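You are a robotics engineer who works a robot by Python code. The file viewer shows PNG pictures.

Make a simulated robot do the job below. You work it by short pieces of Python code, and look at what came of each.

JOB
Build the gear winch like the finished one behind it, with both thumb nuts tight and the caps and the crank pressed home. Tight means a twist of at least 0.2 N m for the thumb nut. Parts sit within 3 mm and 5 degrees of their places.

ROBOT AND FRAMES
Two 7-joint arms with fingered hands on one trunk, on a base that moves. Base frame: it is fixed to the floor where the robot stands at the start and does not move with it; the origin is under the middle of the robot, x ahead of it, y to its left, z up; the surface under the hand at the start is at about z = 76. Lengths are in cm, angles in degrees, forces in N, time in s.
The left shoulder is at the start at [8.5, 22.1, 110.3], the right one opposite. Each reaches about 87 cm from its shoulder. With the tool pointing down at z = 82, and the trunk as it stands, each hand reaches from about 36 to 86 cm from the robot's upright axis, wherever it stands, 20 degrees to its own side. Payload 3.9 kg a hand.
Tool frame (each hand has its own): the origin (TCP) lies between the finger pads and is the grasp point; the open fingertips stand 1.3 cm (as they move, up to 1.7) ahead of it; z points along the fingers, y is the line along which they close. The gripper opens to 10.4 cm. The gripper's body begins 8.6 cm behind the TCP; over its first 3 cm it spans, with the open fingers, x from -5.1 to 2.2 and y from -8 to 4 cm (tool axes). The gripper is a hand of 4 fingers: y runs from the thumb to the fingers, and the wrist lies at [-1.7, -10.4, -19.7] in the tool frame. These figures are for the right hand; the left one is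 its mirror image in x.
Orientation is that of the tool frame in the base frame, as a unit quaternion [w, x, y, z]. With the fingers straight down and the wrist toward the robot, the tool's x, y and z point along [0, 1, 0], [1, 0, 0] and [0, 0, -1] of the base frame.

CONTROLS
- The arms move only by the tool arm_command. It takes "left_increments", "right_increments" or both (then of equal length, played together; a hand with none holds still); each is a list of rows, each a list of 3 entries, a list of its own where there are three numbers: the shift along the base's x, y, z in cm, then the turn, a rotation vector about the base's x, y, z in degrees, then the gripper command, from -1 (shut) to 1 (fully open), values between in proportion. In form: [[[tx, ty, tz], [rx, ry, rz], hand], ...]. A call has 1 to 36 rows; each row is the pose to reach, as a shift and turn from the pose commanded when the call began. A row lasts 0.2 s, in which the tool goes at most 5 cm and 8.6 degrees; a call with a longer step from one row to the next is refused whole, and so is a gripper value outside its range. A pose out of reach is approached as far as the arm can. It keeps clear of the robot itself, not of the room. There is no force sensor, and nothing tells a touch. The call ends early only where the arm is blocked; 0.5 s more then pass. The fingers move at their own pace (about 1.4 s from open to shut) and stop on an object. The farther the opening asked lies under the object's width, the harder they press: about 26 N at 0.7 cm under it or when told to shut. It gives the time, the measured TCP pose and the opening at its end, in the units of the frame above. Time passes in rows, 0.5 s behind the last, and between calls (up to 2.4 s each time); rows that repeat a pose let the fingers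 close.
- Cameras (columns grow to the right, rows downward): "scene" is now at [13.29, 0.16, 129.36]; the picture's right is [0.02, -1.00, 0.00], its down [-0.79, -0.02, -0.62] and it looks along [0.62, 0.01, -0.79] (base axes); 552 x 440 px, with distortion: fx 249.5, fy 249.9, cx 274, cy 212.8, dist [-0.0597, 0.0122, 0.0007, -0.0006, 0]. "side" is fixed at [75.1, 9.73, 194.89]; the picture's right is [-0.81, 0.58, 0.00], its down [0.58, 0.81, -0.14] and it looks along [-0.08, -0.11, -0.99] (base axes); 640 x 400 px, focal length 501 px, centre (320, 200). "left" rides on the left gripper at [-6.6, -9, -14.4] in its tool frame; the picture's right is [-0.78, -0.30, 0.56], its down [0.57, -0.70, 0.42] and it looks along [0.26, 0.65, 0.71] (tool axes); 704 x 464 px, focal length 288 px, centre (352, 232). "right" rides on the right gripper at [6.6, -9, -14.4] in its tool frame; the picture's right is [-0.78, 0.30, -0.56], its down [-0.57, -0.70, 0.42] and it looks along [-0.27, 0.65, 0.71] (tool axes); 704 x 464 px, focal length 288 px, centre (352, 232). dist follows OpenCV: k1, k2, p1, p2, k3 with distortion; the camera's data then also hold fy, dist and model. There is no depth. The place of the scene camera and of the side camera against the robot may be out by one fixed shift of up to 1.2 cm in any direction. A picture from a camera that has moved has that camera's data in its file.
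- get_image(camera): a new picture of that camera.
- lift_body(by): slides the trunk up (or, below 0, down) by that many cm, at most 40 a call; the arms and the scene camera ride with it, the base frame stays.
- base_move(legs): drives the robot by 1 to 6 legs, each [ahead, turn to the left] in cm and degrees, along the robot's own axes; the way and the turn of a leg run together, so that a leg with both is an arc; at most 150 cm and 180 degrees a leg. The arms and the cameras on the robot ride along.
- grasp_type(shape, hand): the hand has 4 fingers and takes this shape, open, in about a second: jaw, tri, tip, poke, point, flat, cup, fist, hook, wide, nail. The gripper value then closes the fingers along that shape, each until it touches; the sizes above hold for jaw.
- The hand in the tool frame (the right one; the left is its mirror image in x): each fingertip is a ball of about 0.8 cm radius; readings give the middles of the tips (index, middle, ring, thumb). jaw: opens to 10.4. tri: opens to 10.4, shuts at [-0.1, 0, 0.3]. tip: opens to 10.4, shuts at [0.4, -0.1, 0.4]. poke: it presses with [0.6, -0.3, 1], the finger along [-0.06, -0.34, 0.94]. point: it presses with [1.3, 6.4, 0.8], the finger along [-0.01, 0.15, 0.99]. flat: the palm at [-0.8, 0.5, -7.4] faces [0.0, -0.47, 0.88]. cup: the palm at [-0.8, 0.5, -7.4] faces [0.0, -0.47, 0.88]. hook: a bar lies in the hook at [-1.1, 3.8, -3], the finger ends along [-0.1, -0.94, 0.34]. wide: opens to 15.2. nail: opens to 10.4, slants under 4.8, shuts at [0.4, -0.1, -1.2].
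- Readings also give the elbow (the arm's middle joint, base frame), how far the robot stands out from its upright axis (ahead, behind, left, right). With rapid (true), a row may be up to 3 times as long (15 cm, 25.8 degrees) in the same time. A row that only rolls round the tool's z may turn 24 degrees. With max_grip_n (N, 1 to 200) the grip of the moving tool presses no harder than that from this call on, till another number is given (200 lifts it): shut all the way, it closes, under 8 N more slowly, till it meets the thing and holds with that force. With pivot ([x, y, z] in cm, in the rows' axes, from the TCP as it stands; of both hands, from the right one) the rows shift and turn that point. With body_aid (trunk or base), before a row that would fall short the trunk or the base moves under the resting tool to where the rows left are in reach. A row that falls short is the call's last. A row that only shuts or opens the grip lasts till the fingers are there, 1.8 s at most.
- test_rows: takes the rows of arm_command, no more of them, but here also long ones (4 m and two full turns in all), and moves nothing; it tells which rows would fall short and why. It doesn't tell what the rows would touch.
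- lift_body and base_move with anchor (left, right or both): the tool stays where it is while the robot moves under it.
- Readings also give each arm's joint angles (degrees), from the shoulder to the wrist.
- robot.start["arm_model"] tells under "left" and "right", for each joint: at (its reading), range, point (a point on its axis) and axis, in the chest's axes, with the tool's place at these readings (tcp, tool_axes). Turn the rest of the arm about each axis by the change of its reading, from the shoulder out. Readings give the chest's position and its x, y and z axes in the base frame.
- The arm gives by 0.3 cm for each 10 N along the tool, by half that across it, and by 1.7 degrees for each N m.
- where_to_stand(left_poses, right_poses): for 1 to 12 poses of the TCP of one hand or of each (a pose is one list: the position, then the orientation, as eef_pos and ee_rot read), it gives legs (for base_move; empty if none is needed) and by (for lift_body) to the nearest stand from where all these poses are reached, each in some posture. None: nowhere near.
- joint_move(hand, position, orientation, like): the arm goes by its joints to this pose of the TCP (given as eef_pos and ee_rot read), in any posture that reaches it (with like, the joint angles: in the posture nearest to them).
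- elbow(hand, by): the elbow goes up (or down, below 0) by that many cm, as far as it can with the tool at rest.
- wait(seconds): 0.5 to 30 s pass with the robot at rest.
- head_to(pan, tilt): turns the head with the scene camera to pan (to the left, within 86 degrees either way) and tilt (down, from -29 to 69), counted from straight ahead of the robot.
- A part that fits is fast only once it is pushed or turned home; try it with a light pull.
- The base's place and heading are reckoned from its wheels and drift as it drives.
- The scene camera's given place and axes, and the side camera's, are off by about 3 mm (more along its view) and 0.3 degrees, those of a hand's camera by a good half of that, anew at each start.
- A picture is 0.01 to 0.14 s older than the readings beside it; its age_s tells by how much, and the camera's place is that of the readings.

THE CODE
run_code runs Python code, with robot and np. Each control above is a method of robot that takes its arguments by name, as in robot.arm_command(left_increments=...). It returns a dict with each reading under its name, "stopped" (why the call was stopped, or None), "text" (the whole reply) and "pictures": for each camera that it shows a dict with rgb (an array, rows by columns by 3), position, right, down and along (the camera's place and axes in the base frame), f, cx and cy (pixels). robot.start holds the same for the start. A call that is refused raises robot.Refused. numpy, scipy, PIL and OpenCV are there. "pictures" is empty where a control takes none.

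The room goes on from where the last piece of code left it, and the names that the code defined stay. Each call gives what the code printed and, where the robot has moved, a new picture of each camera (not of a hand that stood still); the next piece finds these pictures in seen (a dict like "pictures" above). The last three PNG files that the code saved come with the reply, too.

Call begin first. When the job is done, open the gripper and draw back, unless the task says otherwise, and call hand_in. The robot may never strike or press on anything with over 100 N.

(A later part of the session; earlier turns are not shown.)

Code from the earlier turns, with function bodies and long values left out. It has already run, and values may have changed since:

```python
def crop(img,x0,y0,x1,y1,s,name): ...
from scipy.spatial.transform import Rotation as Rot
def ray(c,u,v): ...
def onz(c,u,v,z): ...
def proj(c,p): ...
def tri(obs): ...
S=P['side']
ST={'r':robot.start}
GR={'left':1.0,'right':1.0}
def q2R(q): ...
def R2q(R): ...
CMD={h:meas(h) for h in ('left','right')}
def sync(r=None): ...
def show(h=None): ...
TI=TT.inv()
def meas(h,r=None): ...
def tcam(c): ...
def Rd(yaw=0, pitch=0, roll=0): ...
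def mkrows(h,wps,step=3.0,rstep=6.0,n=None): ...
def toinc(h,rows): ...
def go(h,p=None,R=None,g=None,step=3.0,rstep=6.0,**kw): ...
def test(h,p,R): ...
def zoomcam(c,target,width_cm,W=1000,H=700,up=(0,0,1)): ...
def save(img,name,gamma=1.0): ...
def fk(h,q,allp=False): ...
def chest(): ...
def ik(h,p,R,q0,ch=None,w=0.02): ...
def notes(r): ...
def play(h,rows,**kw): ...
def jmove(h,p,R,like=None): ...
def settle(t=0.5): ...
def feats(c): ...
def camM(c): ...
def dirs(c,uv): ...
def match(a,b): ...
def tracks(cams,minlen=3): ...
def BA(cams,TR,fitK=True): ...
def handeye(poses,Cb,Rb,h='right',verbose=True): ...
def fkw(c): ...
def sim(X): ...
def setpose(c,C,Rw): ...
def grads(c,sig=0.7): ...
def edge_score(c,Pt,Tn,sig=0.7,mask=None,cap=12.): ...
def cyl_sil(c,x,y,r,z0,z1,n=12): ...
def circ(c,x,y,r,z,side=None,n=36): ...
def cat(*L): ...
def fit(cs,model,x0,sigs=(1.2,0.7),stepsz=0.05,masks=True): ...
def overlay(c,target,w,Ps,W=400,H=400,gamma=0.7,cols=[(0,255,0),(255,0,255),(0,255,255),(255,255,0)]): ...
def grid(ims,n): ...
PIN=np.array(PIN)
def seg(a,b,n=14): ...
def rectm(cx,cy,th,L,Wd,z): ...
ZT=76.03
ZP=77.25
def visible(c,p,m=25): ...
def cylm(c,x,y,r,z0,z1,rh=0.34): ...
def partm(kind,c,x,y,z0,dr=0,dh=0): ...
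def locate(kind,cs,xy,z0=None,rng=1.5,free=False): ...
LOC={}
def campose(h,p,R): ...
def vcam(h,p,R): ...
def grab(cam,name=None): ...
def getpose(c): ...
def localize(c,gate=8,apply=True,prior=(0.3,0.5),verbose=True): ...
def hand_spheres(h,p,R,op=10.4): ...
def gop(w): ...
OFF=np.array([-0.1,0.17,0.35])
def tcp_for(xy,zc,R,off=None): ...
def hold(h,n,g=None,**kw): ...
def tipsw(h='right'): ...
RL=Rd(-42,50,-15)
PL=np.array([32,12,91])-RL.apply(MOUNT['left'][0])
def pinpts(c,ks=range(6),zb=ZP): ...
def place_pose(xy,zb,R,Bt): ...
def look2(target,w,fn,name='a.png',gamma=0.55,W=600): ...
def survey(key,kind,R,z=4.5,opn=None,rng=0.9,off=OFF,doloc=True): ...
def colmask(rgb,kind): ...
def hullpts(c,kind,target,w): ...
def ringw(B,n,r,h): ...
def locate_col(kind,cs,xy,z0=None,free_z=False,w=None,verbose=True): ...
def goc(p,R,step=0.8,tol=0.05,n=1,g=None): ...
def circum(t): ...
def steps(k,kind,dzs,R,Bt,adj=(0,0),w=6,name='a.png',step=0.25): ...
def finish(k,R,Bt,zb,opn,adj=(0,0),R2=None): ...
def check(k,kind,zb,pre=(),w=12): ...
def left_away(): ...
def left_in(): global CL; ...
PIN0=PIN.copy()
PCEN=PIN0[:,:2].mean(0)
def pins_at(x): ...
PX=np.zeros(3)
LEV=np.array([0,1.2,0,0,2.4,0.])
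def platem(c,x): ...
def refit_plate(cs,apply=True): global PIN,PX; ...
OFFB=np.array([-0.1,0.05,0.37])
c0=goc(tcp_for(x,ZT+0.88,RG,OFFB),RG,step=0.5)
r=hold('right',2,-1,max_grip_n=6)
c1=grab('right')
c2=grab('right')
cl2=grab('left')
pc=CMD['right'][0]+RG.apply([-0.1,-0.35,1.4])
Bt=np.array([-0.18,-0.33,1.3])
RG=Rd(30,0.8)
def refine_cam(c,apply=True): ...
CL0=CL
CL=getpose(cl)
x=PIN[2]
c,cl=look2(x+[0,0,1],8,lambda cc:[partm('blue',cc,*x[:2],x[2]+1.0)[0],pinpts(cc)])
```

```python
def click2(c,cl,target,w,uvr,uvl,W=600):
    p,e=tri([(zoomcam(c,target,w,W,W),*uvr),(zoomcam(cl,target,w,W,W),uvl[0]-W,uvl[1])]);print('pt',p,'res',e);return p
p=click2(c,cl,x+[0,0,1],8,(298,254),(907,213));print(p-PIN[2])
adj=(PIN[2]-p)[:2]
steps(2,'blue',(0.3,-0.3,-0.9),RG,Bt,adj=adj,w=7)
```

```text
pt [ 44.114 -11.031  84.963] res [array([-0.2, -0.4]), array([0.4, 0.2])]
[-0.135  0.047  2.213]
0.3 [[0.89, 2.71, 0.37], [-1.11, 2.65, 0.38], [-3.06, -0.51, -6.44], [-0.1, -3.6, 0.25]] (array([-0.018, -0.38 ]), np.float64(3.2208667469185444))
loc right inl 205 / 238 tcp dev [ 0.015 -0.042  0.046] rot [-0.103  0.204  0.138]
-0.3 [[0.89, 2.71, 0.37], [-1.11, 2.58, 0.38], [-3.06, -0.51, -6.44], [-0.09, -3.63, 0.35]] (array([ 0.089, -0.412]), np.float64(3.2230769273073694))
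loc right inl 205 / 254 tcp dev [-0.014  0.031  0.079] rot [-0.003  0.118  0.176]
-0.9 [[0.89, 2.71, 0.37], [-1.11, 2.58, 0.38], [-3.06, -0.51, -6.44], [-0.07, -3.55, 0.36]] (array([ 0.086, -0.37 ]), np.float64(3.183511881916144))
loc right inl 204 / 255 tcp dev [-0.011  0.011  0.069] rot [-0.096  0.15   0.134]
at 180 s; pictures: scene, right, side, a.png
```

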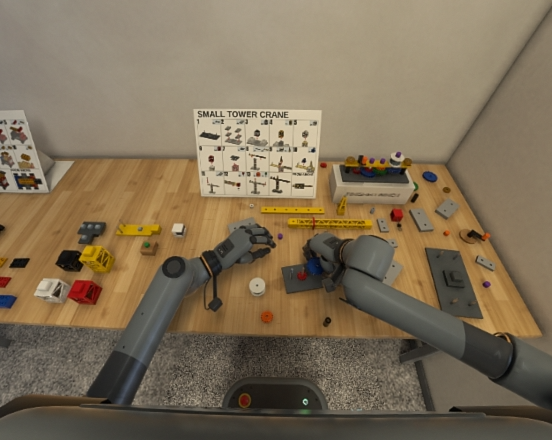

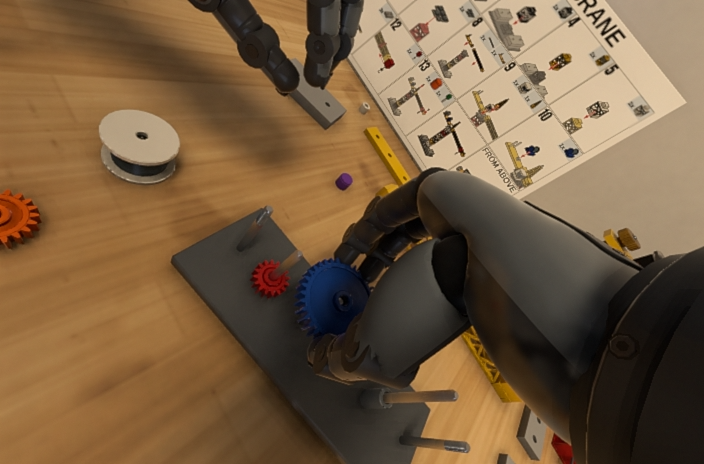

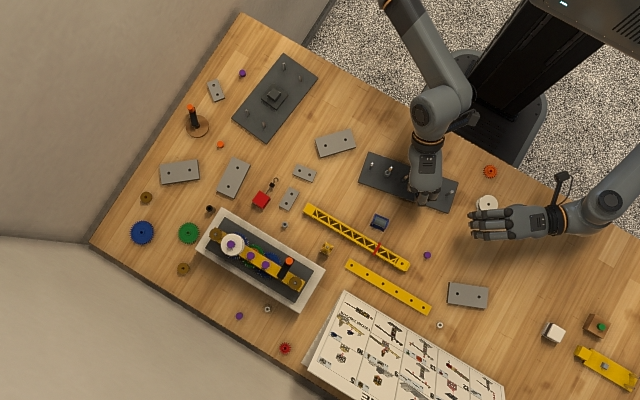

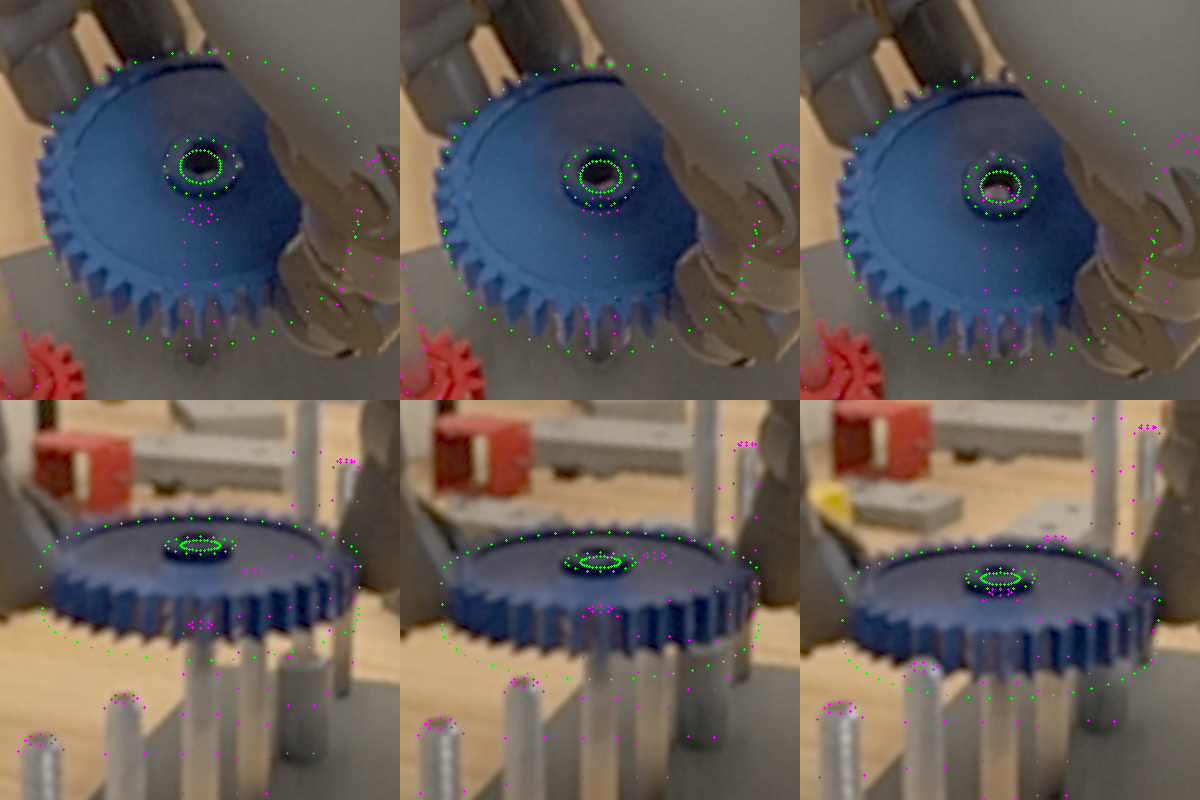

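```python
pre=finish(2,RG,Bt,ZP+1.5,6.6,adj=adj)
c,cl=check(2,'blue',ZP,pre);refit_plate([c,cl])
```

```text
loc right inl 208 / 262 tcp dev [-0.021 -0.01  -0.071] rot [-0.051  0.187  0.151]
loc right inl 215 / 266 tcp dev [ 0.039 -0.045 -0.   ] rot [ 0.017 -0.14   0.035]
plate [ 0.003 -0.019 -0.03 ]
at 188 s; pictures: scene, right, side, a.png
```

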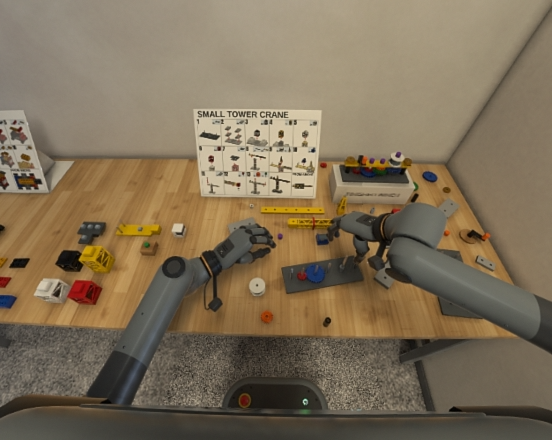

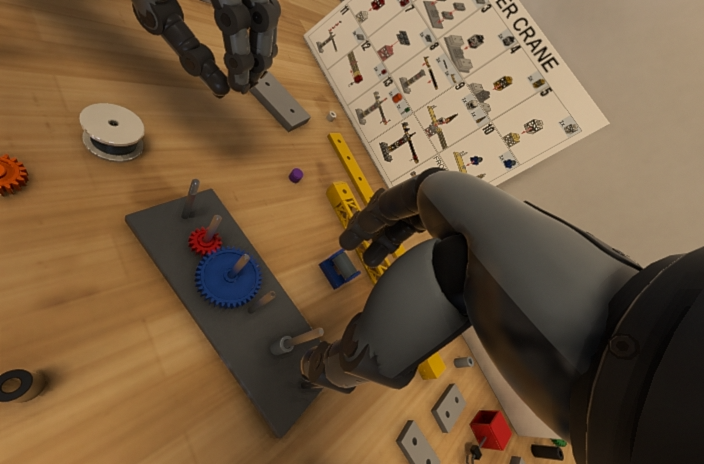

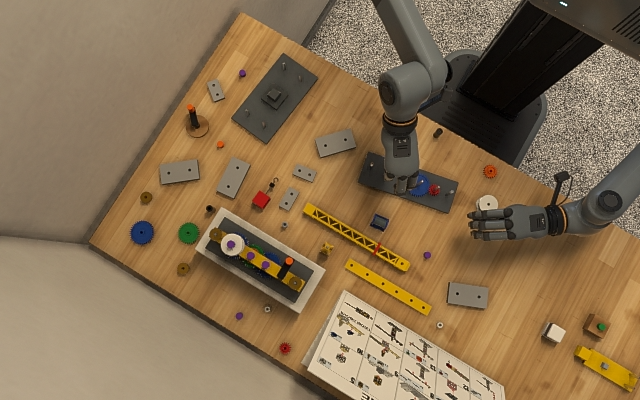

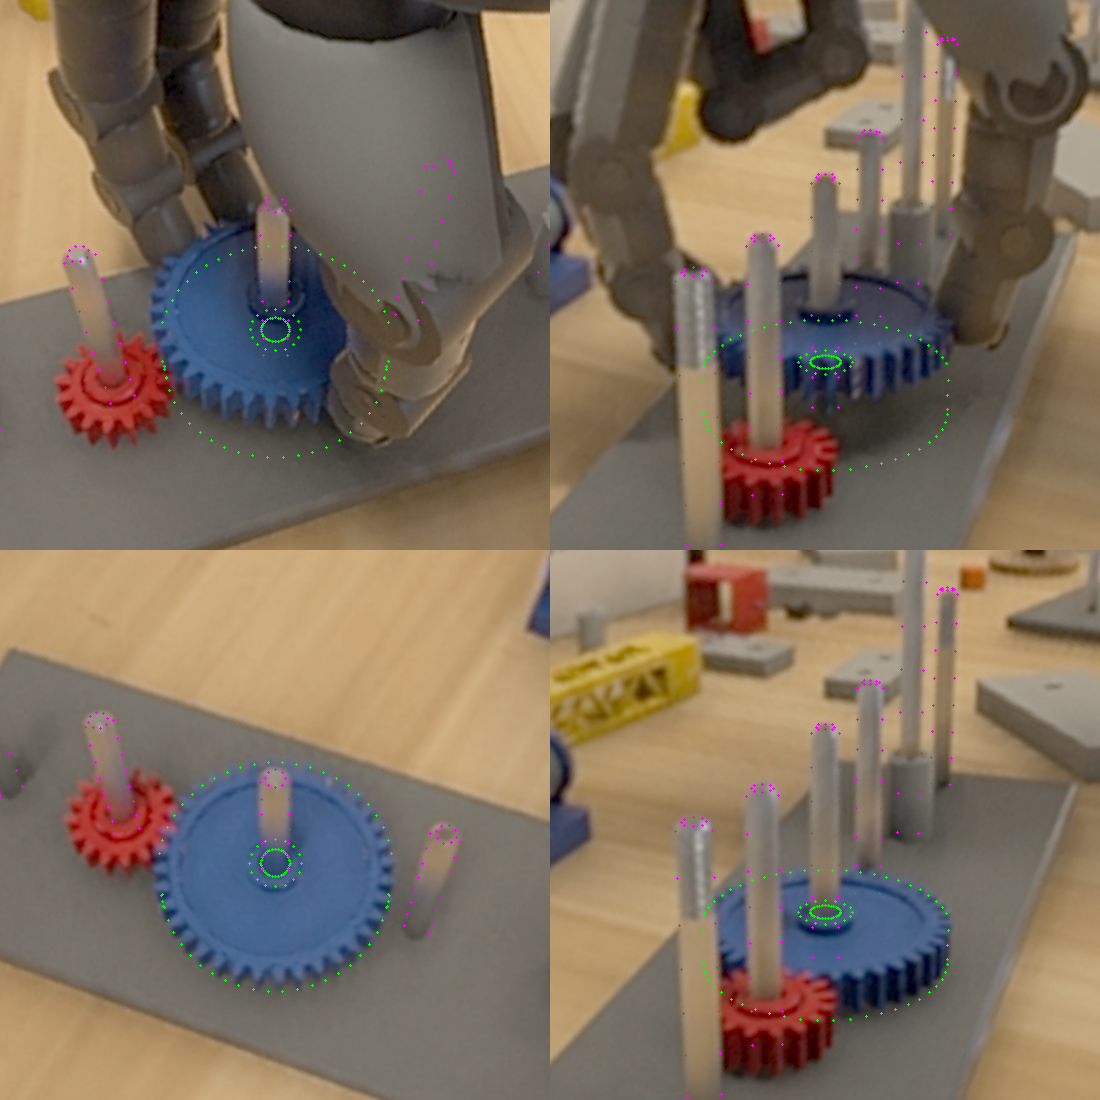

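```python
LEV[2]=1.2
left_away()
RG=Rd(35,3)
for k,y in(('white1',35),('white1',20),('grey2',0),('blackpost2',-10),('green',-20),('nut1',-20)):
    print(k,LOC[k],test('right',tcp_for(LOC[k],ZT+1.0,Rd(y,3)),Rd(y,3)))
```

```text
white1 [69.823  8.952] every row is in reach
right fingertips at the last pose, as now bent (base frame): [[61.3, 40.2, 77.2], [63.2, 39.1, 77.2], [62.2, 33.8, 82.7], [58.0, 32.6, 76.8]]
white1 [69.823  8.952] every row is in reach
right fingertips at the last pose, as now bent (base frame): [[62.3, 39.8, 77.2], [63.9, 38.3, 77.2], [61.5, 33.4, 82.7], [57.1, 33.3, 76.8]]
grey2 [ 68.716 -33.521] every row is in reach
right fingertips at the last pose, as now bent (base frame): [[79.5, -0.4, 77.2], [80.4, -2.4, 77.2], [76.5, -6.2, 82.7], [72.4, -4.7, 76.8]]
blackpost2 [ 74.455 -50.586] right hand would fall short: row 1 (row 1: the arm is stretched; short by 4.0 cm and 4.0 degrees; the last pose is in reach with the trunk moved by -10.0 cm; with body_aid the robot looks for a place from which the rows are in reach)
right fingertips at the last pose, as now bent (base frame): [[92.0, -14.3, 77.2], [92.6, -16.4, 77.2], [88.1, -19.5, 82.7], [84.2, -17.3, 76.8]]
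green [ 81.795 -51.772] right hand would fall short: row 1 (row 1: the arm is stretched; short by 10.6 cm and 11.0 degrees; no clear posture reaches the last pose from here; it does with the base 10.0 cm ahead and 0.0 to the left and the trunk moved by -30.0; with body_aid the robot looks for a place from which the rows are in reach)
right fingertips at the last pose, as now bent (base frame): [[99.5, -13.1, 77.2], [99.7, -15.3, 77.2], [94.7, -17.5, 82.7], [91.3, -14.7, 76.8]]
nut1 [ 79.829 -65.224] right hand would fall short: row 1 (row 1: the arm is stretched; short by 16.6 cm and 15.0 degrees; no clear posture reaches the last pose from here; it does with the base 20.0 cm ahead and 0.0 to the left and the trunk moved by -15.0; with body_aid the robot looks for a place from which the rows are in reach)
right fingertips at the last pose, as now bent (base frame): [[103.1, -26.2, 77.2], [103.3, -28.4, 77.2], [98.3, -30.6, 82.7], [94.9, -27.8, 76.8]]
at 191 s; pictures: scene, left, side
```

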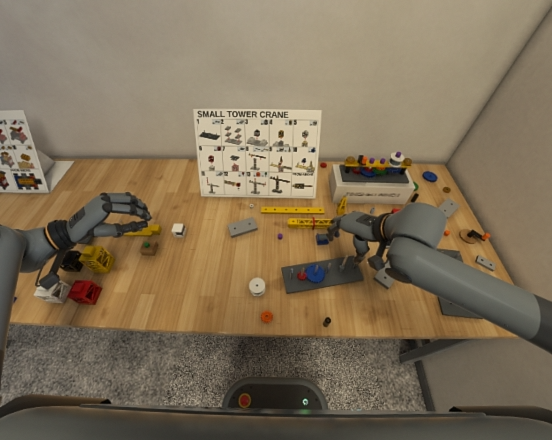

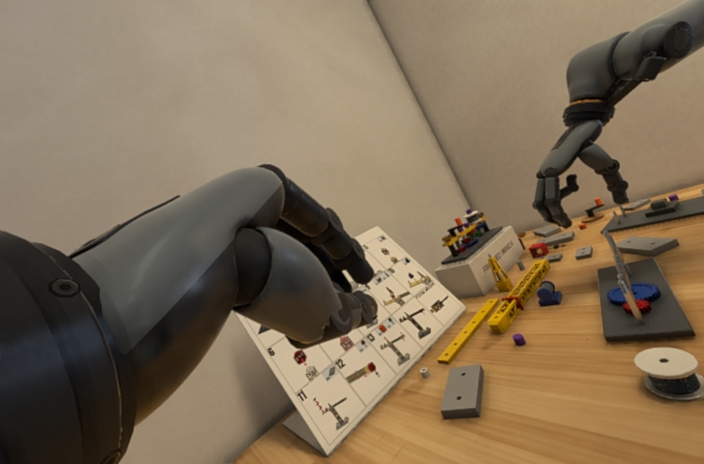

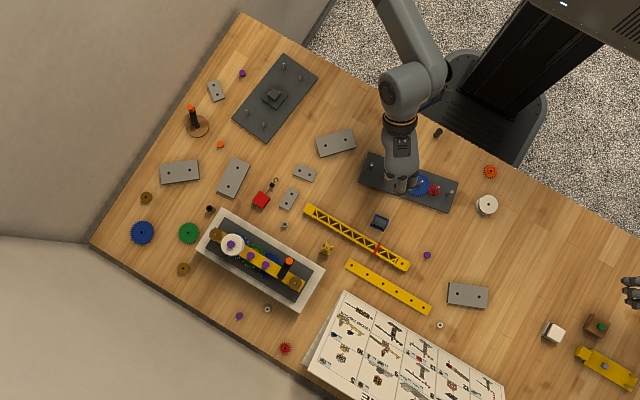

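```python
RG=Rd(30,3)
hold('right',1,gop(2.4))
go('right',tcp_for(LOC['white1']+[-3,-3],88,RG),RG);settle();c0=grab('right');localize(c0)
c1=survey('white1','white',RG,z=4.2,rng=0.3);show('right')
LOC['white1']=locate('white',[c0,c1],LOC['white1'],rng=0.15);x=LOC['white1'];print(x)
c2=goc(tcp_for(x,ZT+1.6,RG),RG,step=0.8)
save(grid([overlay(cc,np.r_[x[:2],77],7,[partm('white',cc,*x[:2],ZT)[0]],450,450) for cc in(c0,c1,c2)],3),'a.png')
```

```text
loc right inl 42 / 61 tcp dev [-0.012 -0.096 -0.038] rot [-0.263  0.053  0.034]
loc right inl 23 / 36 tcp dev [-0.038 -0.081  0.094] rot [-0.217  0.219 -0.024]
white1 was [69.823  8.952] now [69.332  9.376]
right pos [69.704  8.871 80.55 ] dev [ 0.095 -0.074 -0.021] drot [-0.14  -0.006  0.043] open 2.39 elbow [35.48, -1.87, 109.38] j [56.1, 0.0, -58.8, 38.5, 33.7, -36.3, 25.7]
[69.892  8.978]
loc right inl 12 / 28 tcp dev [-0.019 -0.051 -0.058] rot [ 0.008 -0.514  0.22 ]
loc right inl 18 / 35 tcp dev [-0.07 -0.18  0.05] rot [-0.07  -0.23   0.309]
at 200 s; pictures: scene, right, side, a.png
```

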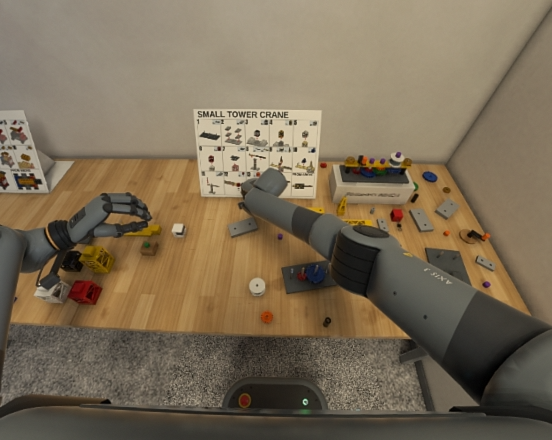

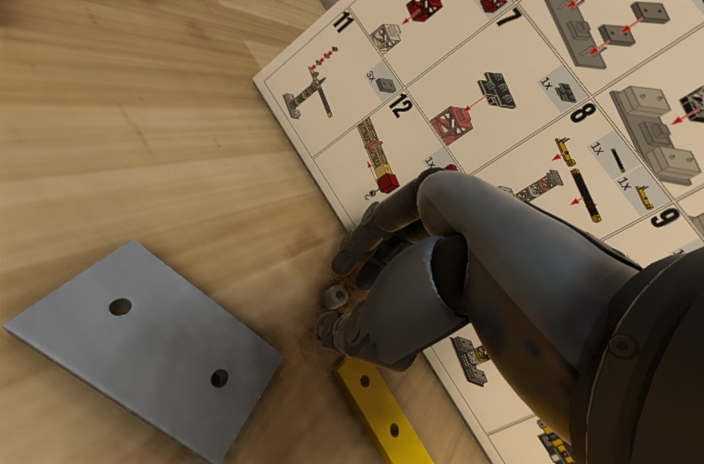

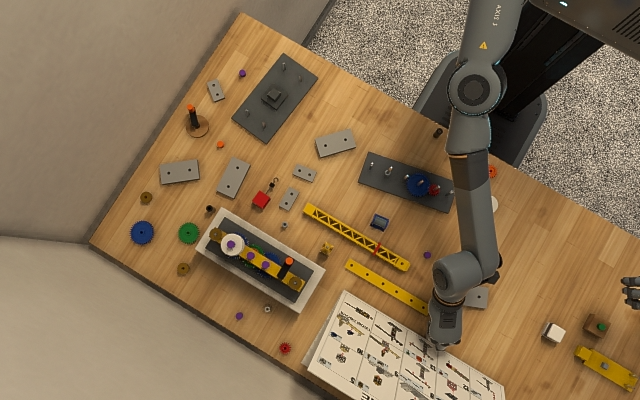

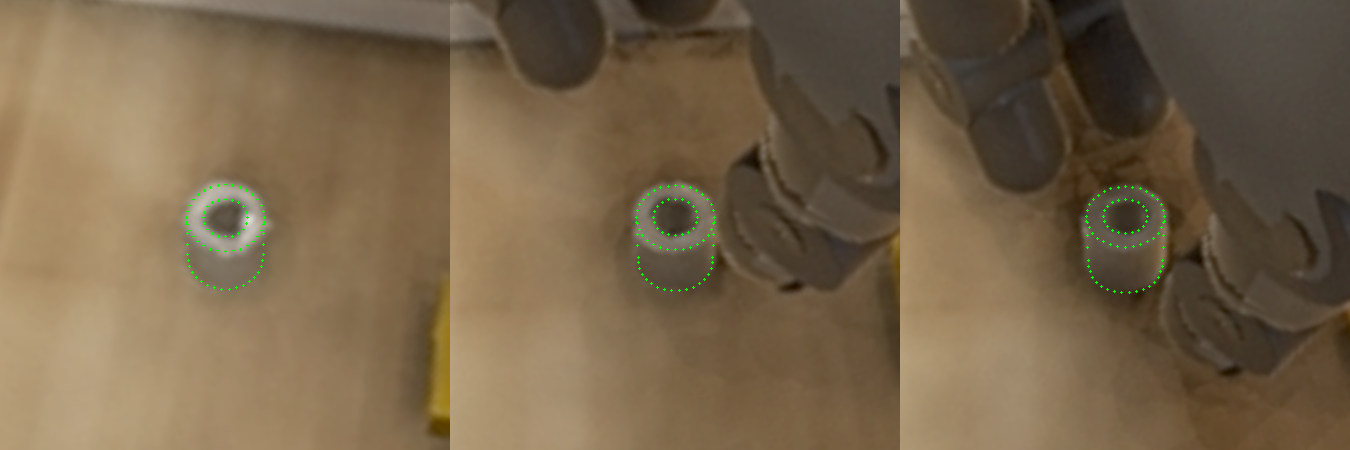

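```python
def closeup(kind,x,R,zc,off=OFF,c=None,F=6,lift=2.4,w=7,z0=None):
    z0=ZT if z0 is None else z0
    tgt=tcp_for(x,z0+zc,R,off)
    d=(c['true'][0]-c['cmd'][0]) if c is not None and 'true' in c else np.zeros(3)
    go('right',tgt-d,R,step=0.4)
    c0=grab('right');localize(c0)
    hold('right',1,-1,max_grip_n=F);r=hold('right',4); print(r['right_opening'],r['right_fingertips'],circum(r['right_fingertips']))
    c1=grab('right');localize(c1)
    go('right',CMD['right'][0]+[0,0,0.4],step=0.2);go('right',CMD['right'][0]+[0,0,lift-0.4],step=0.8);print(ST['r']['right_fingertips'],circum(ST['r']['right_fingertips']))
    c2=grab('right');localize(c2)
    save(grid([overlay(cc,np.r_[x[:2],z0+1+dz],w,[partm(kind,cc,*x[:2],z0+dz)[0]],450,450,0.55) for cc,dz in((c0,0),(c1,0),(c2,lift))],3),'a.png')
    return c0,c1,c2
cs=closeup('white',x,RG,1.03,c=c2)
```

```text
loc right inl 13 / 36 tcp dev [-0.292 -0.073  0.239] rot [-0.251  0.435 -0.118]
0.11 [[0.77, 0.8, 0.38], [-1.09, 1.04, 0.39], [-2.99, -0.51, -6.39], [0.0, -1.06, 0.26]] (array([-0.261,  0.137]), np.float64(1.2255310991726183))
loc right inl 17 / 33 tcp dev [-0.299 -0.092  0.282] rot [-0.468  0.663 -0.144]
[[0.77, 0.8, 0.38], [-1.09, 1.04, 0.39], [-2.99, -0.51, -6.39], [-0.08, -1.11, 0.31]] (array([-0.264,  0.116]), np.float64(1.2396062161091836))
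loc right inl 21 / 36 tcp dev [-0.144 -0.216  0.088] rot [-0.127  0.06   0.251]
at 206 s; pictures: scene, right, side, a.png
```

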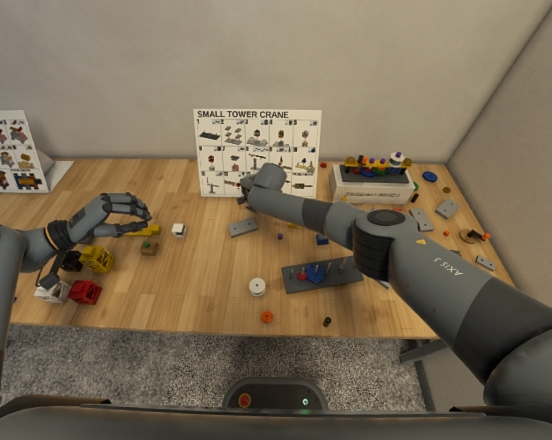

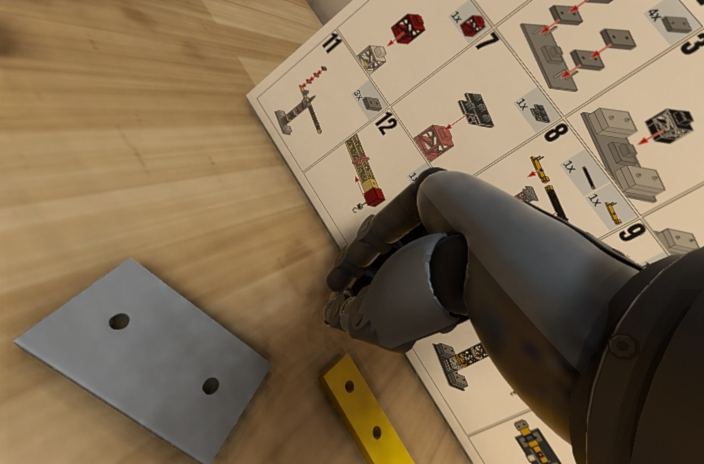

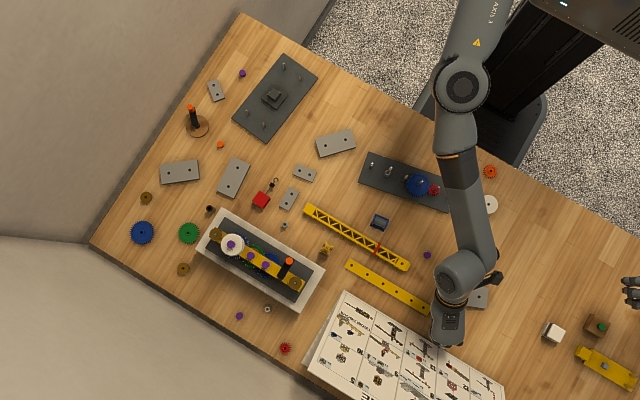

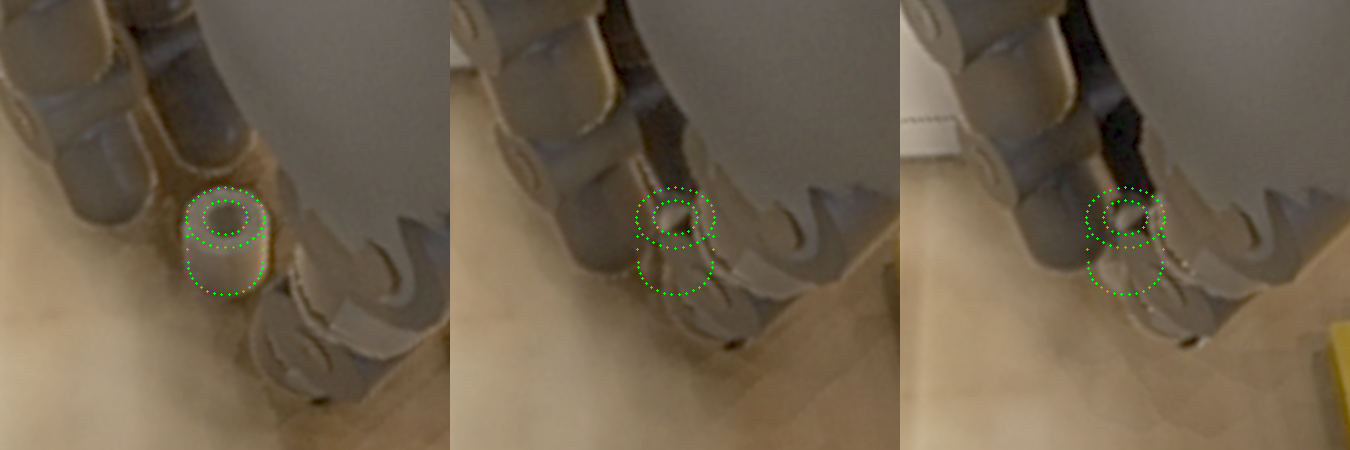

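```python
Bt=np.array([-0.22,0.08,1.45])
go('right',CMD['right'][0]+[-3,-1,9],step=2)
RG=Rd(40,3)
go('right',place_pose(PIN[3],87.5,RG,Bt),RG,step=2.5)
def left_in():
    global CL
    go('left',PL+[0,4,6],RL); go('left',PL,RL,step=1.5); settle()
    cl=grab('left'); setpose(cl,*CL0); localize(cl,gate=6,prior=(0.1,0.2)); print(refine_cam(cl)); CL=getpose(cl); return cl
cl=left_in()
go('right',place_pose(PIN[3],PIN[3,2]+1.0,RG,Bt),RG,step=1.5);settle();show('right');print(ST['r']['right_fingertips'],circum(ST['r']['right_fingertips']))
x=PIN[3]
c,cl=look2(x+[0,0,1],6,lambda cc:[partm('white',cc,*x[:2],x[2]+1.0)[0],pinpts(cc)])
```

```text
loc left inl 21 / 38 tcp dev [ 0.014 -0.125 -0.005] rot [-0.049 -0.065  0.052]
[0.045]
right pos [ 44.635 -14.428  85.12 ] dev [-0.031  0.079 -0.074] drot [ 0.315 -0.248  0.175] open 0.02 elbow [36.37, -37.13, 118.63] j [34.8, 76.9, -79.0, 127.1, 15.4, -29.5, 54.4]
[[0.75, 0.6, 0.45], [-1.09, 0.53, 0.22], [-2.94, -0.42, -6.4], [-0.01, -0.51, 0.25]] (array([-0.164,  0.411]), np.float64(0.9335226824684442))
loc right inl 177 / 209 tcp dev [-0.037  0.003 -0.014] rot [ 0.2   -0.117  0.048]
at 216 s; pictures: scene, right, left, side, a.png
```

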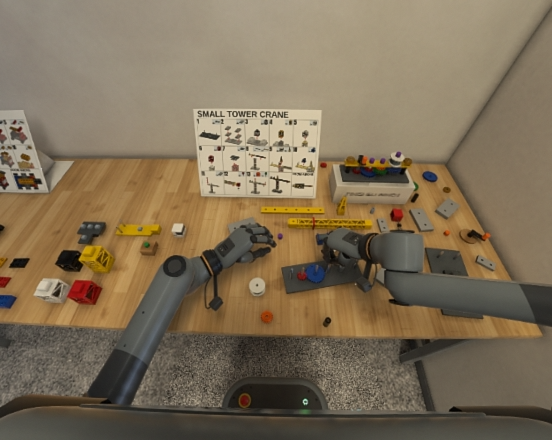

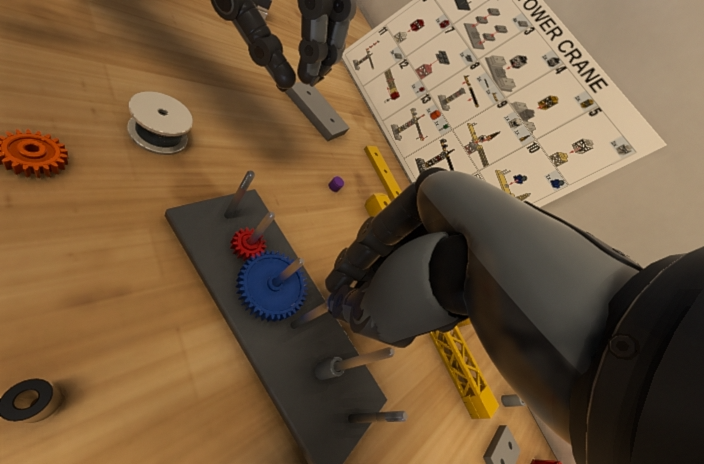

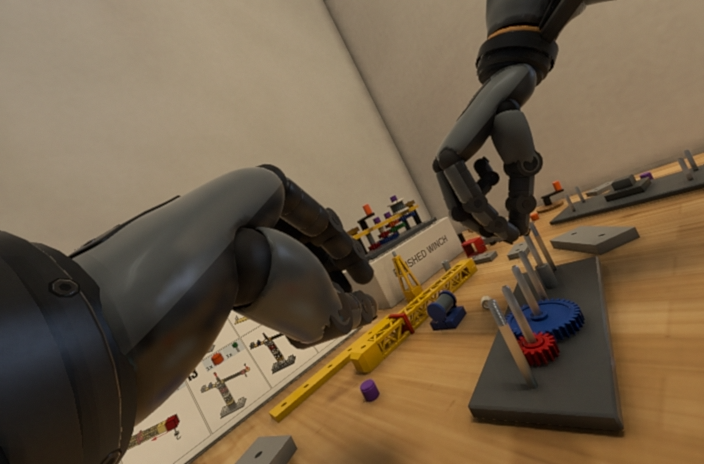

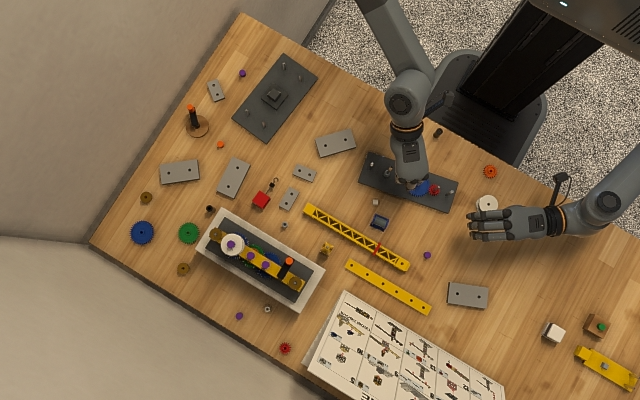

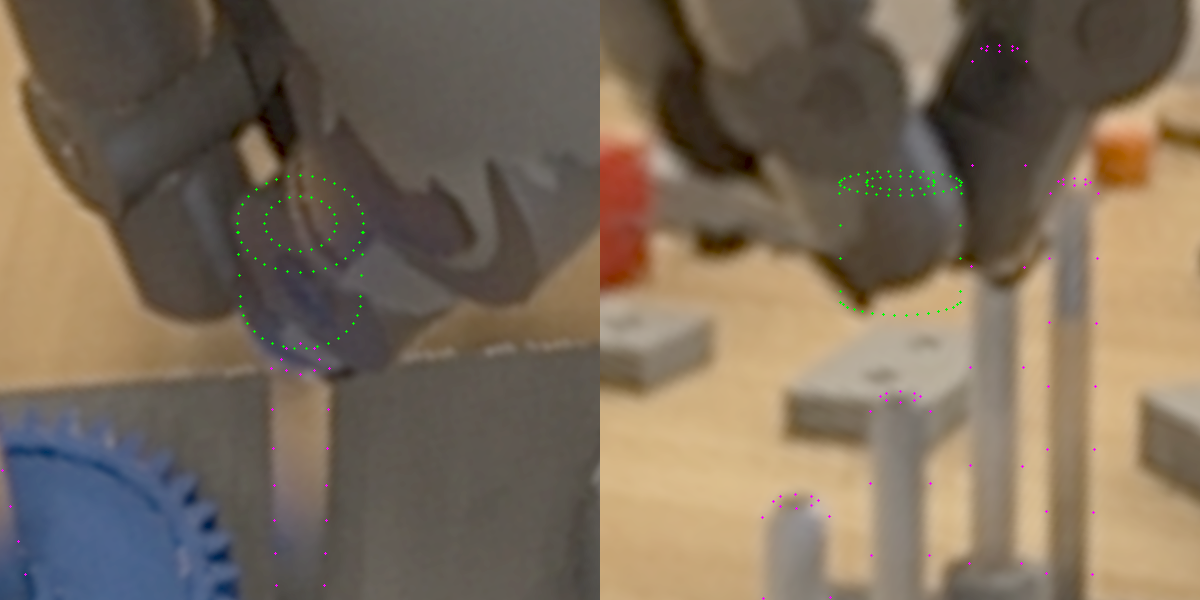

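```python
go('right',CMD['right'][0]+[0,0,5],step=1.5)
w1=TI.apply(onz(S,376,202,76.6))[:2]+[0.8,0.5];print(w1)
cs=[]
for p,R in((np.r_[w1+[3,-6],89],Rd(10)),(np.r_[w1+[3,-4],89],Rd(60))):
    go('right',p,R);settle();c=grab('right');localize(c);cs.append(c)
cl=grab('left');setpose(cl,*CL)
save(grid([overlay(cc,np.r_[w1,76.6],9,[np.r_[w1,76.6]],450,450,0.6) for cc in cs+[cl]],3),'a.png')
```

```text
[ 52.801 -17.581]
loc right inl 157 / 233 tcp dev [ 0.03   0.136 -0.12 ] rot [ 0.081  0.006 -0.222]
loc right inl 127 / 168 tcp dev [-0.052  0.061 -0.021] rot [ 0.221 -0.209 -0.032]
at 222 s; pictures: scene, right, side, a.png
```

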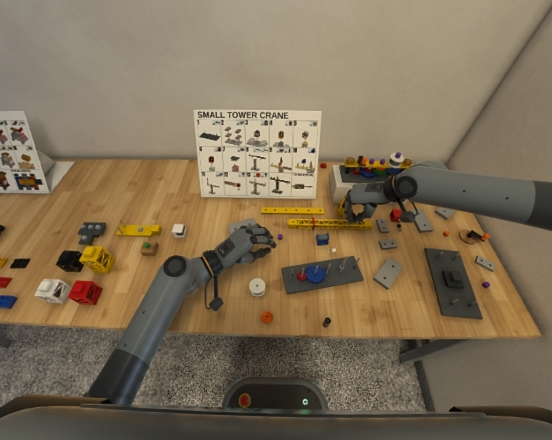

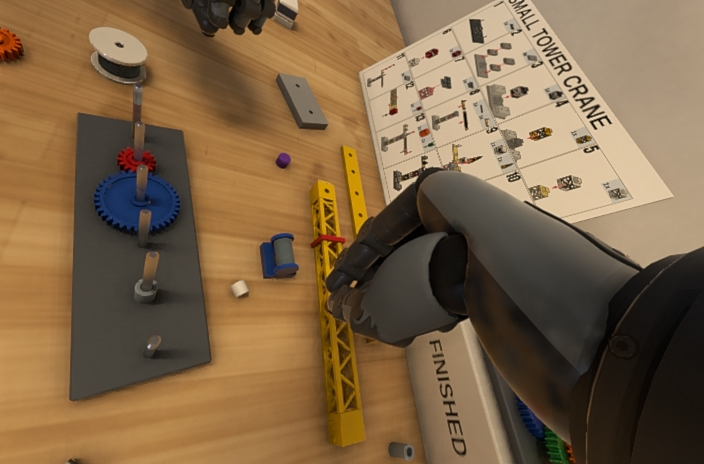

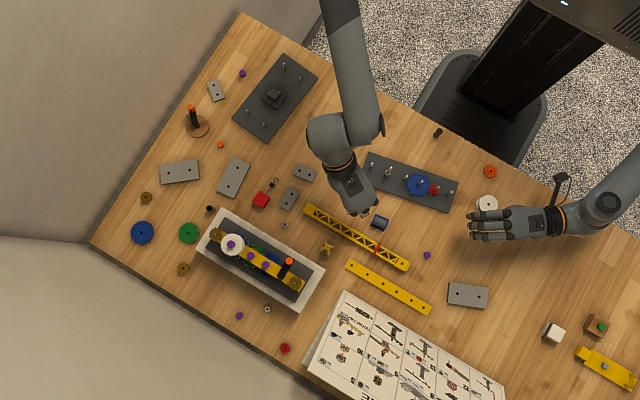

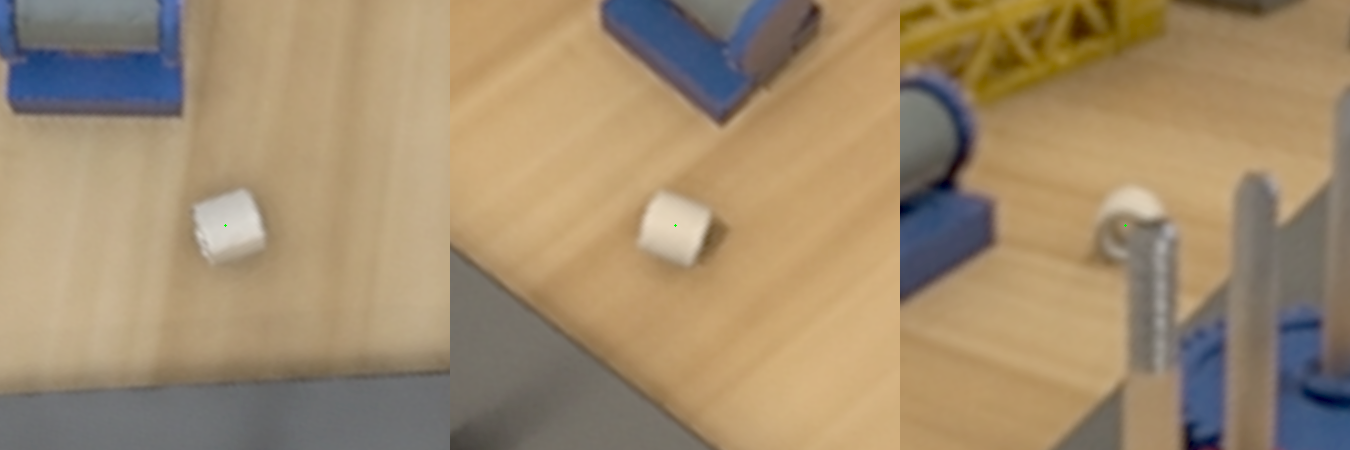

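```python
LOC['white1']=np.array([52.72,-17.62])
def fkz(h='right'):
    p,R=fk(h,ST['r'][h+'_joint angles']);return p
R=Rd(25,3)
go('right',[37,-22,90],R,gop(2.2))
ims=[]
for shp,zs in(('tri',[78.0,77.8,77.65,77.5,77.35,77.2,77.05]),('nail',[76.6,76.3,76.1,75.9,75.75,75.6,75.45])):
    if shp=='nail':
        ST['r']=robot.grasp_type(shape='nail',hand='right');GR['right']=1;hold('right',1,gop(2.2));hold('right',2);R=Rd(25,0)
    go('right',[36,-22,79],R,step=1.5)
    for z in zs:
        go('right',[36,-22,z],R,step=0.4)
        c=grab('right');o=localize(c,verbose=False);f=fkz();t=np.array(ST['r']['right_fingertips'])
        print(shp,z,'dev',(o[0]-CMD['right'][0]),'fk',round(f[2]+124.7-z,3),'chest',ST['r']['chest position'][2],'tips z',t[[0,1,3],2])
        cl=grab('left');setpose(cl,*CL)
        ims.append(overlay(cl,[36,-22,77],7,[[36,-22,ZT]],300,220,0.6))
        if o[0][2]-z>0.16 and z<zs[1]: break
    go('right',[36,-22,84],R,step=1.5)
save(grid(ims,4),'a.png')
```

```text
tri 78.0 dev [-0.    -0.027 -0.105] fk -0.094 chest 124.78 tips z [0.41 0.43 0.21]
tri 77.8 dev [ 0.01  -0.009 -0.094] fk -0.073 chest 124.78 tips z [0.41 0.43 0.21]
tri 77.65 dev [ 0.013 -0.056 -0.042] fk -0.047 chest 124.78 tips z [0.41 0.43 0.21]
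tri 77.5 dev [-0.061  0.06  -0.039] fk -0.013 chest 124.78 tips z [0.41 0.43 0.21]
tri 77.35 dev [-0.081  0.046  0.112] fk 0.048 chest 124.79 tips z [0.41 0.43 0.21]
tri 77.2 dev [-0.093  0.019  0.158] fk 0.126 chest 124.78 tips z [0.41 0.43 0.16]
tri 77.05 dev [-0.066  0.122  0.308] fk 0.317 chest 124.66 tips z [0.41 0.43 0.29]
nail 76.6 dev [ 0.062  0.168 -0.052] fk -0.171 chest 124.91 tips z [-1.18 -4.54 -1.37]
nail 76.3 dev [0.033 0.09  0.046] fk -0.199 chest 124.91 tips z [-1.18 -4.54 -1.37]
nail 76.1 dev [ 0.068  0.145 -0.024] fk -0.156 chest 124.91 tips z [-1.18 -4.54 -1.37]
nail 75.9 dev [0.054 0.118 0.001] fk -0.208 chest 124.91 tips z [-1.18 -4.54 -1.37]
nail 75.75 dev [0.086 0.088 0.078] fk -0.18 chest 124.91 tips z [-1.18 -4.54 -1.37]
nail 75.6 dev [0.095 0.087 0.004] fk -0.197 chest 124.91 tips z [-1.18 -4.54 -1.37]
nail 75.45 dev [0.107 0.111 0.065] fk -0.124 chest 124.91 tips z [-1.18 -4.54 -1.37]
at 244 s; pictures: scene, right, side, a.png
```

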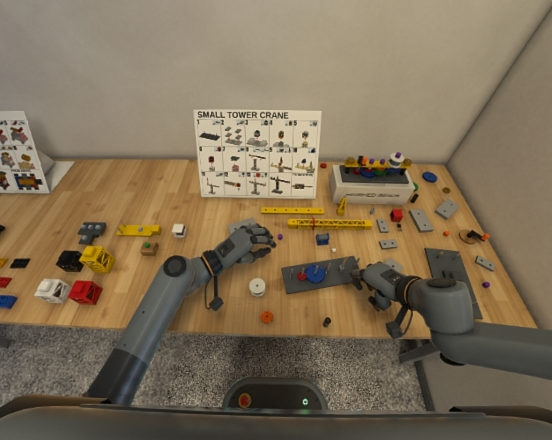

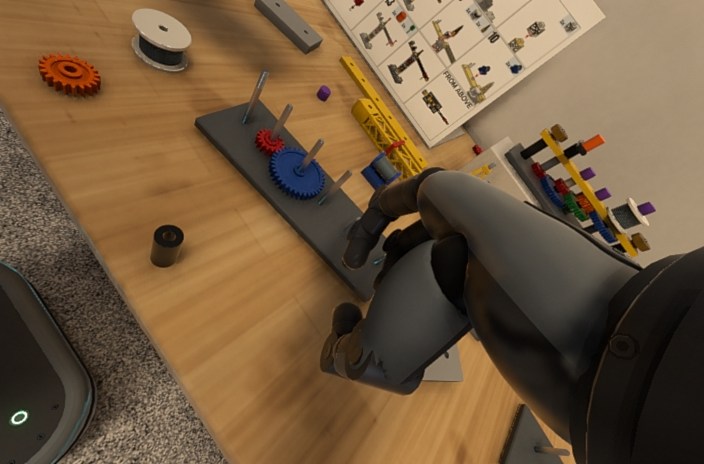

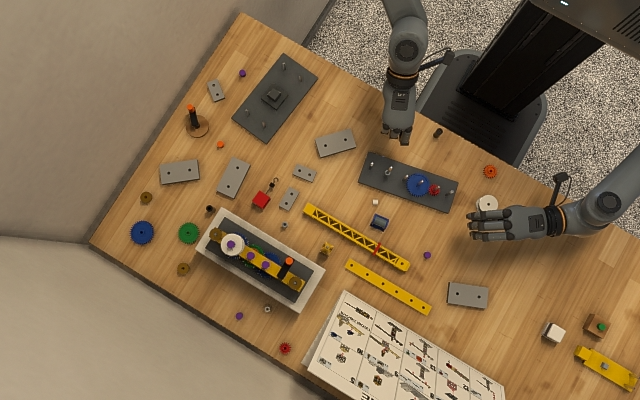

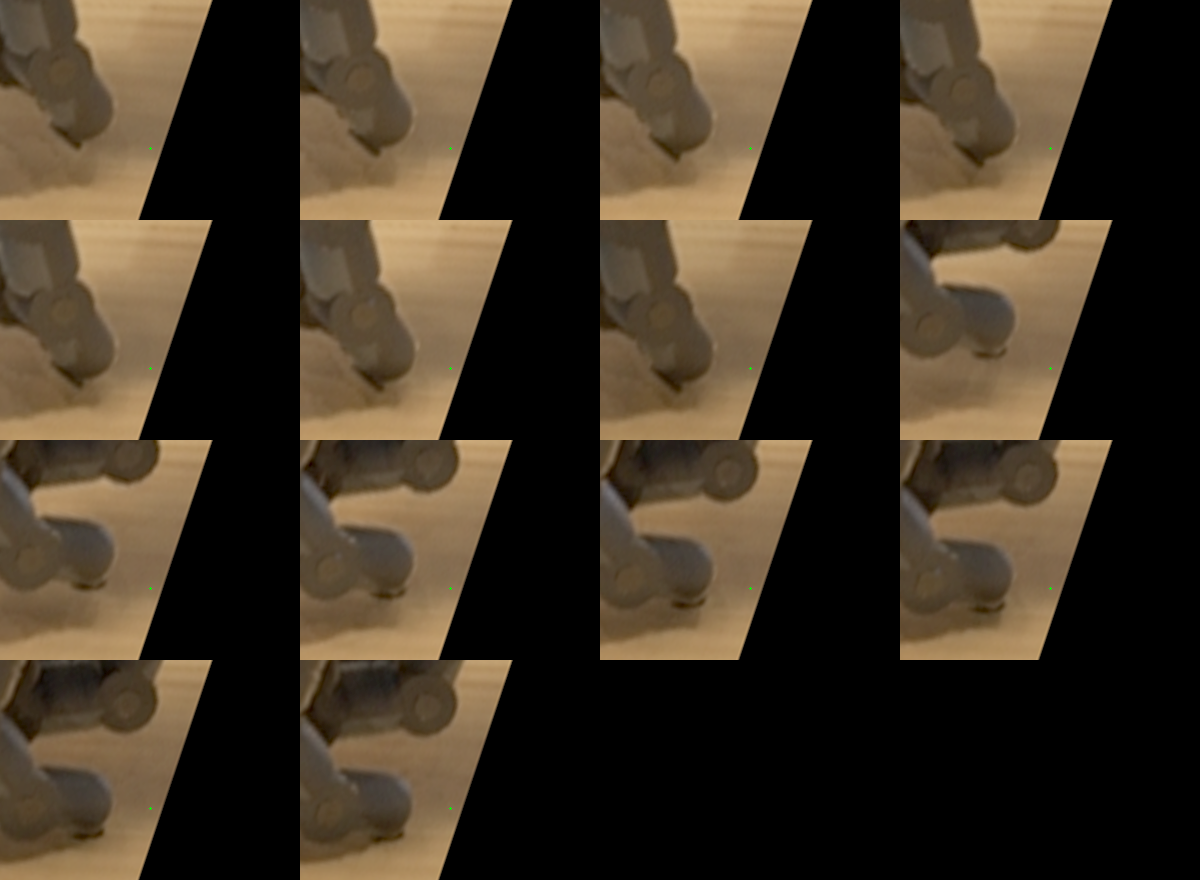

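```python
za=zoomcam(cs[0],np.r_[w1,76.6],9,450,450);zb=zoomcam(cs[1],np.r_[w1,76.6],9,450,450)
for z,q in((za,[(192,203),(250,188),(268,245),(213,265)]),(zb,[(657-450,188),(714-450,209),(692-450,268),(637-450,246)])):
    Q=np.array([onz(z,u,v,ZT+0.6) for u,v in q]);ax=(Q[0]-Q[1]+Q[3]-Q[2])/2;print(Q.mean(0),ax,np.degrees(np.arctan2(ax[1],ax[0])))
def lying(c,x):
    a=np.array([np.cos(np.radians(x[2])),np.sin(np.radians(x[2])),0]);o=np.r_[x[:2],ZT+0.6];d=o-c['position'];n=np.cross(d,a);n/=np.linalg.norm(n);m=np.cross(a,n)*np.sign(-np.cross(a,n)@d)
    L=[seg(o+n*0.6*s-a*0.6,o+n*0.6*s+a*0.6,10) for s in(1,-1)];t=np.linspace(-1.4,1.4,10)[:,None]
    for s in(1,-1): L.append((o+a*0.6*s+0.6*(m*np.cos(t)+n*np.sin(t)),-m*np.sin(t)+n*np.cos(t)))
    return cat(*L)
xl=fit(cs,lying,[52.72,-17.62,115],stepsz=0.08);print(xl)
for g in(2.6,2.0,1.2,0.8):
    hold('right',1,gop(g));hold('right',2);print(g,ST['r']['right_fingertips'])
```

```text
[ 52.807 -17.696  76.63 ] [-0.508  1.071  0.   ] 115.36837711502537
[ 52.758 -17.631  76.63 ] [-0.543  1.082  0.   ] 116.63545943116146
[ 52.776 -17.645 115.901]
2.6 [[0.82, 2.01, -1.21], [-1.11, -0.32, -4.54], [-3.01, -0.64, -5.4], [0.16, -2.21, -1.29]]
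2.0 [[0.9, 1.7, -1.2], [-1.09, -0.34, -4.64], [-3.01, -0.64, -5.4], [0.13, -1.87, -1.42]]
1.2 [[0.84, 1.26, -1.22], [-1.05, -0.26, -4.46], [-3.01, -0.64, -5.4], [0.04, -1.49, -1.36]]
0.8 [[0.81, 1.1, -1.2], [-1.13, -0.36, -4.59], [-3.04, -0.78, -5.42], [0.09, -1.34, -1.34]]
at 251 s; pictures: scene, right, side
```

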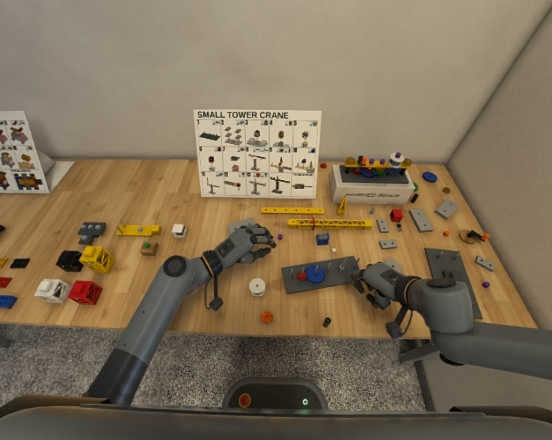

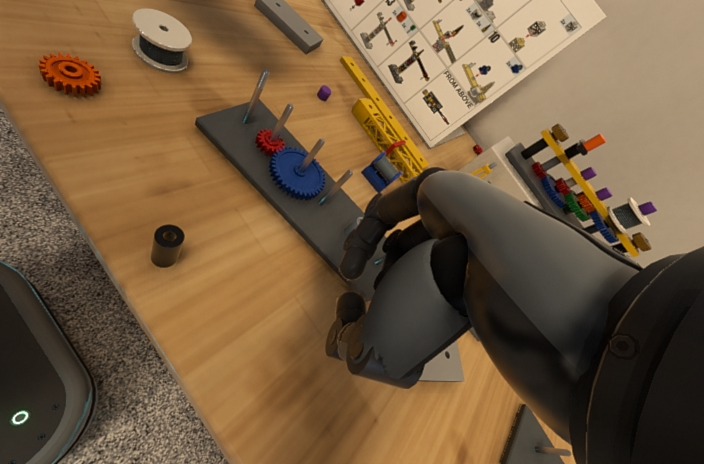

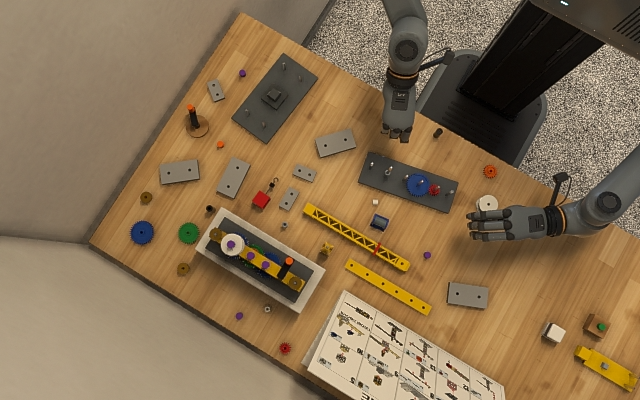

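```python
OFFN=np.array([0.46,-0.12,-1.27])
hold('right',1,gop(2.2));hold('right',2)
RN=Rd(xl[2]-17,1.0)
p=tcp_for(xl,ZT+0.85,RN,OFFN);print(p,test('right',p,RN))
go('right',[44,-22,90],Rd(50))
go('right',p+[0,0,12],RN);show('right')
go('right',p+[0,0,3],RN,step=1.5);settle();show('right')
c=grab('right');localize(c);cl=grab('left');setpose(cl,*CL)
print(fit([c],lying,xl))
tp=tipsw()[[0,3]];print(tp)
save(grid([overlay(cc,np.r_[xl[:2],78],12,[lying(cc,xl)[0],tp,tp-[0,0,3]],600,600,0.6) for cc in (c,cl)],2),'a.png')
```

```text
[ 53.209 -17.433  75.612] every row is in reach
right fingertips at the last pose, as now bent (base frame): [[54.0, 6.5, 76.7], [56.9, 5.7, 80.2], [58.7, 6.4, 81.0], [56.7, 3.8, 76.9]]
right pos [ 53.411 -17.374  87.73 ] dev [0.203 0.059 0.118] drot [ 0.321  0.138 -0.08 ] open 2.13 elbow [43.99, -27.37, 123.47] j [66.2, 63.4, -82.4, 91.9, 126.3, -53.0, -76.8]
right pos [ 53.214 -17.276  78.63 ] dev [0.005 0.157 0.018] drot [ 0.192  0.041 -0.332] open 2.13 elbow [43.52, -24.58, 117.96] j [59.1, 53.7, -83.2, 79.8, 124.9, -49.9, -84.4]
few matches 9
[ 52.776 -17.645 115.901]
[[ 52.043 -15.804  79.784]
 [ 53.367 -19.285  79.95 ]]
at 258 s; pictures: scene, right, side, a.png
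```

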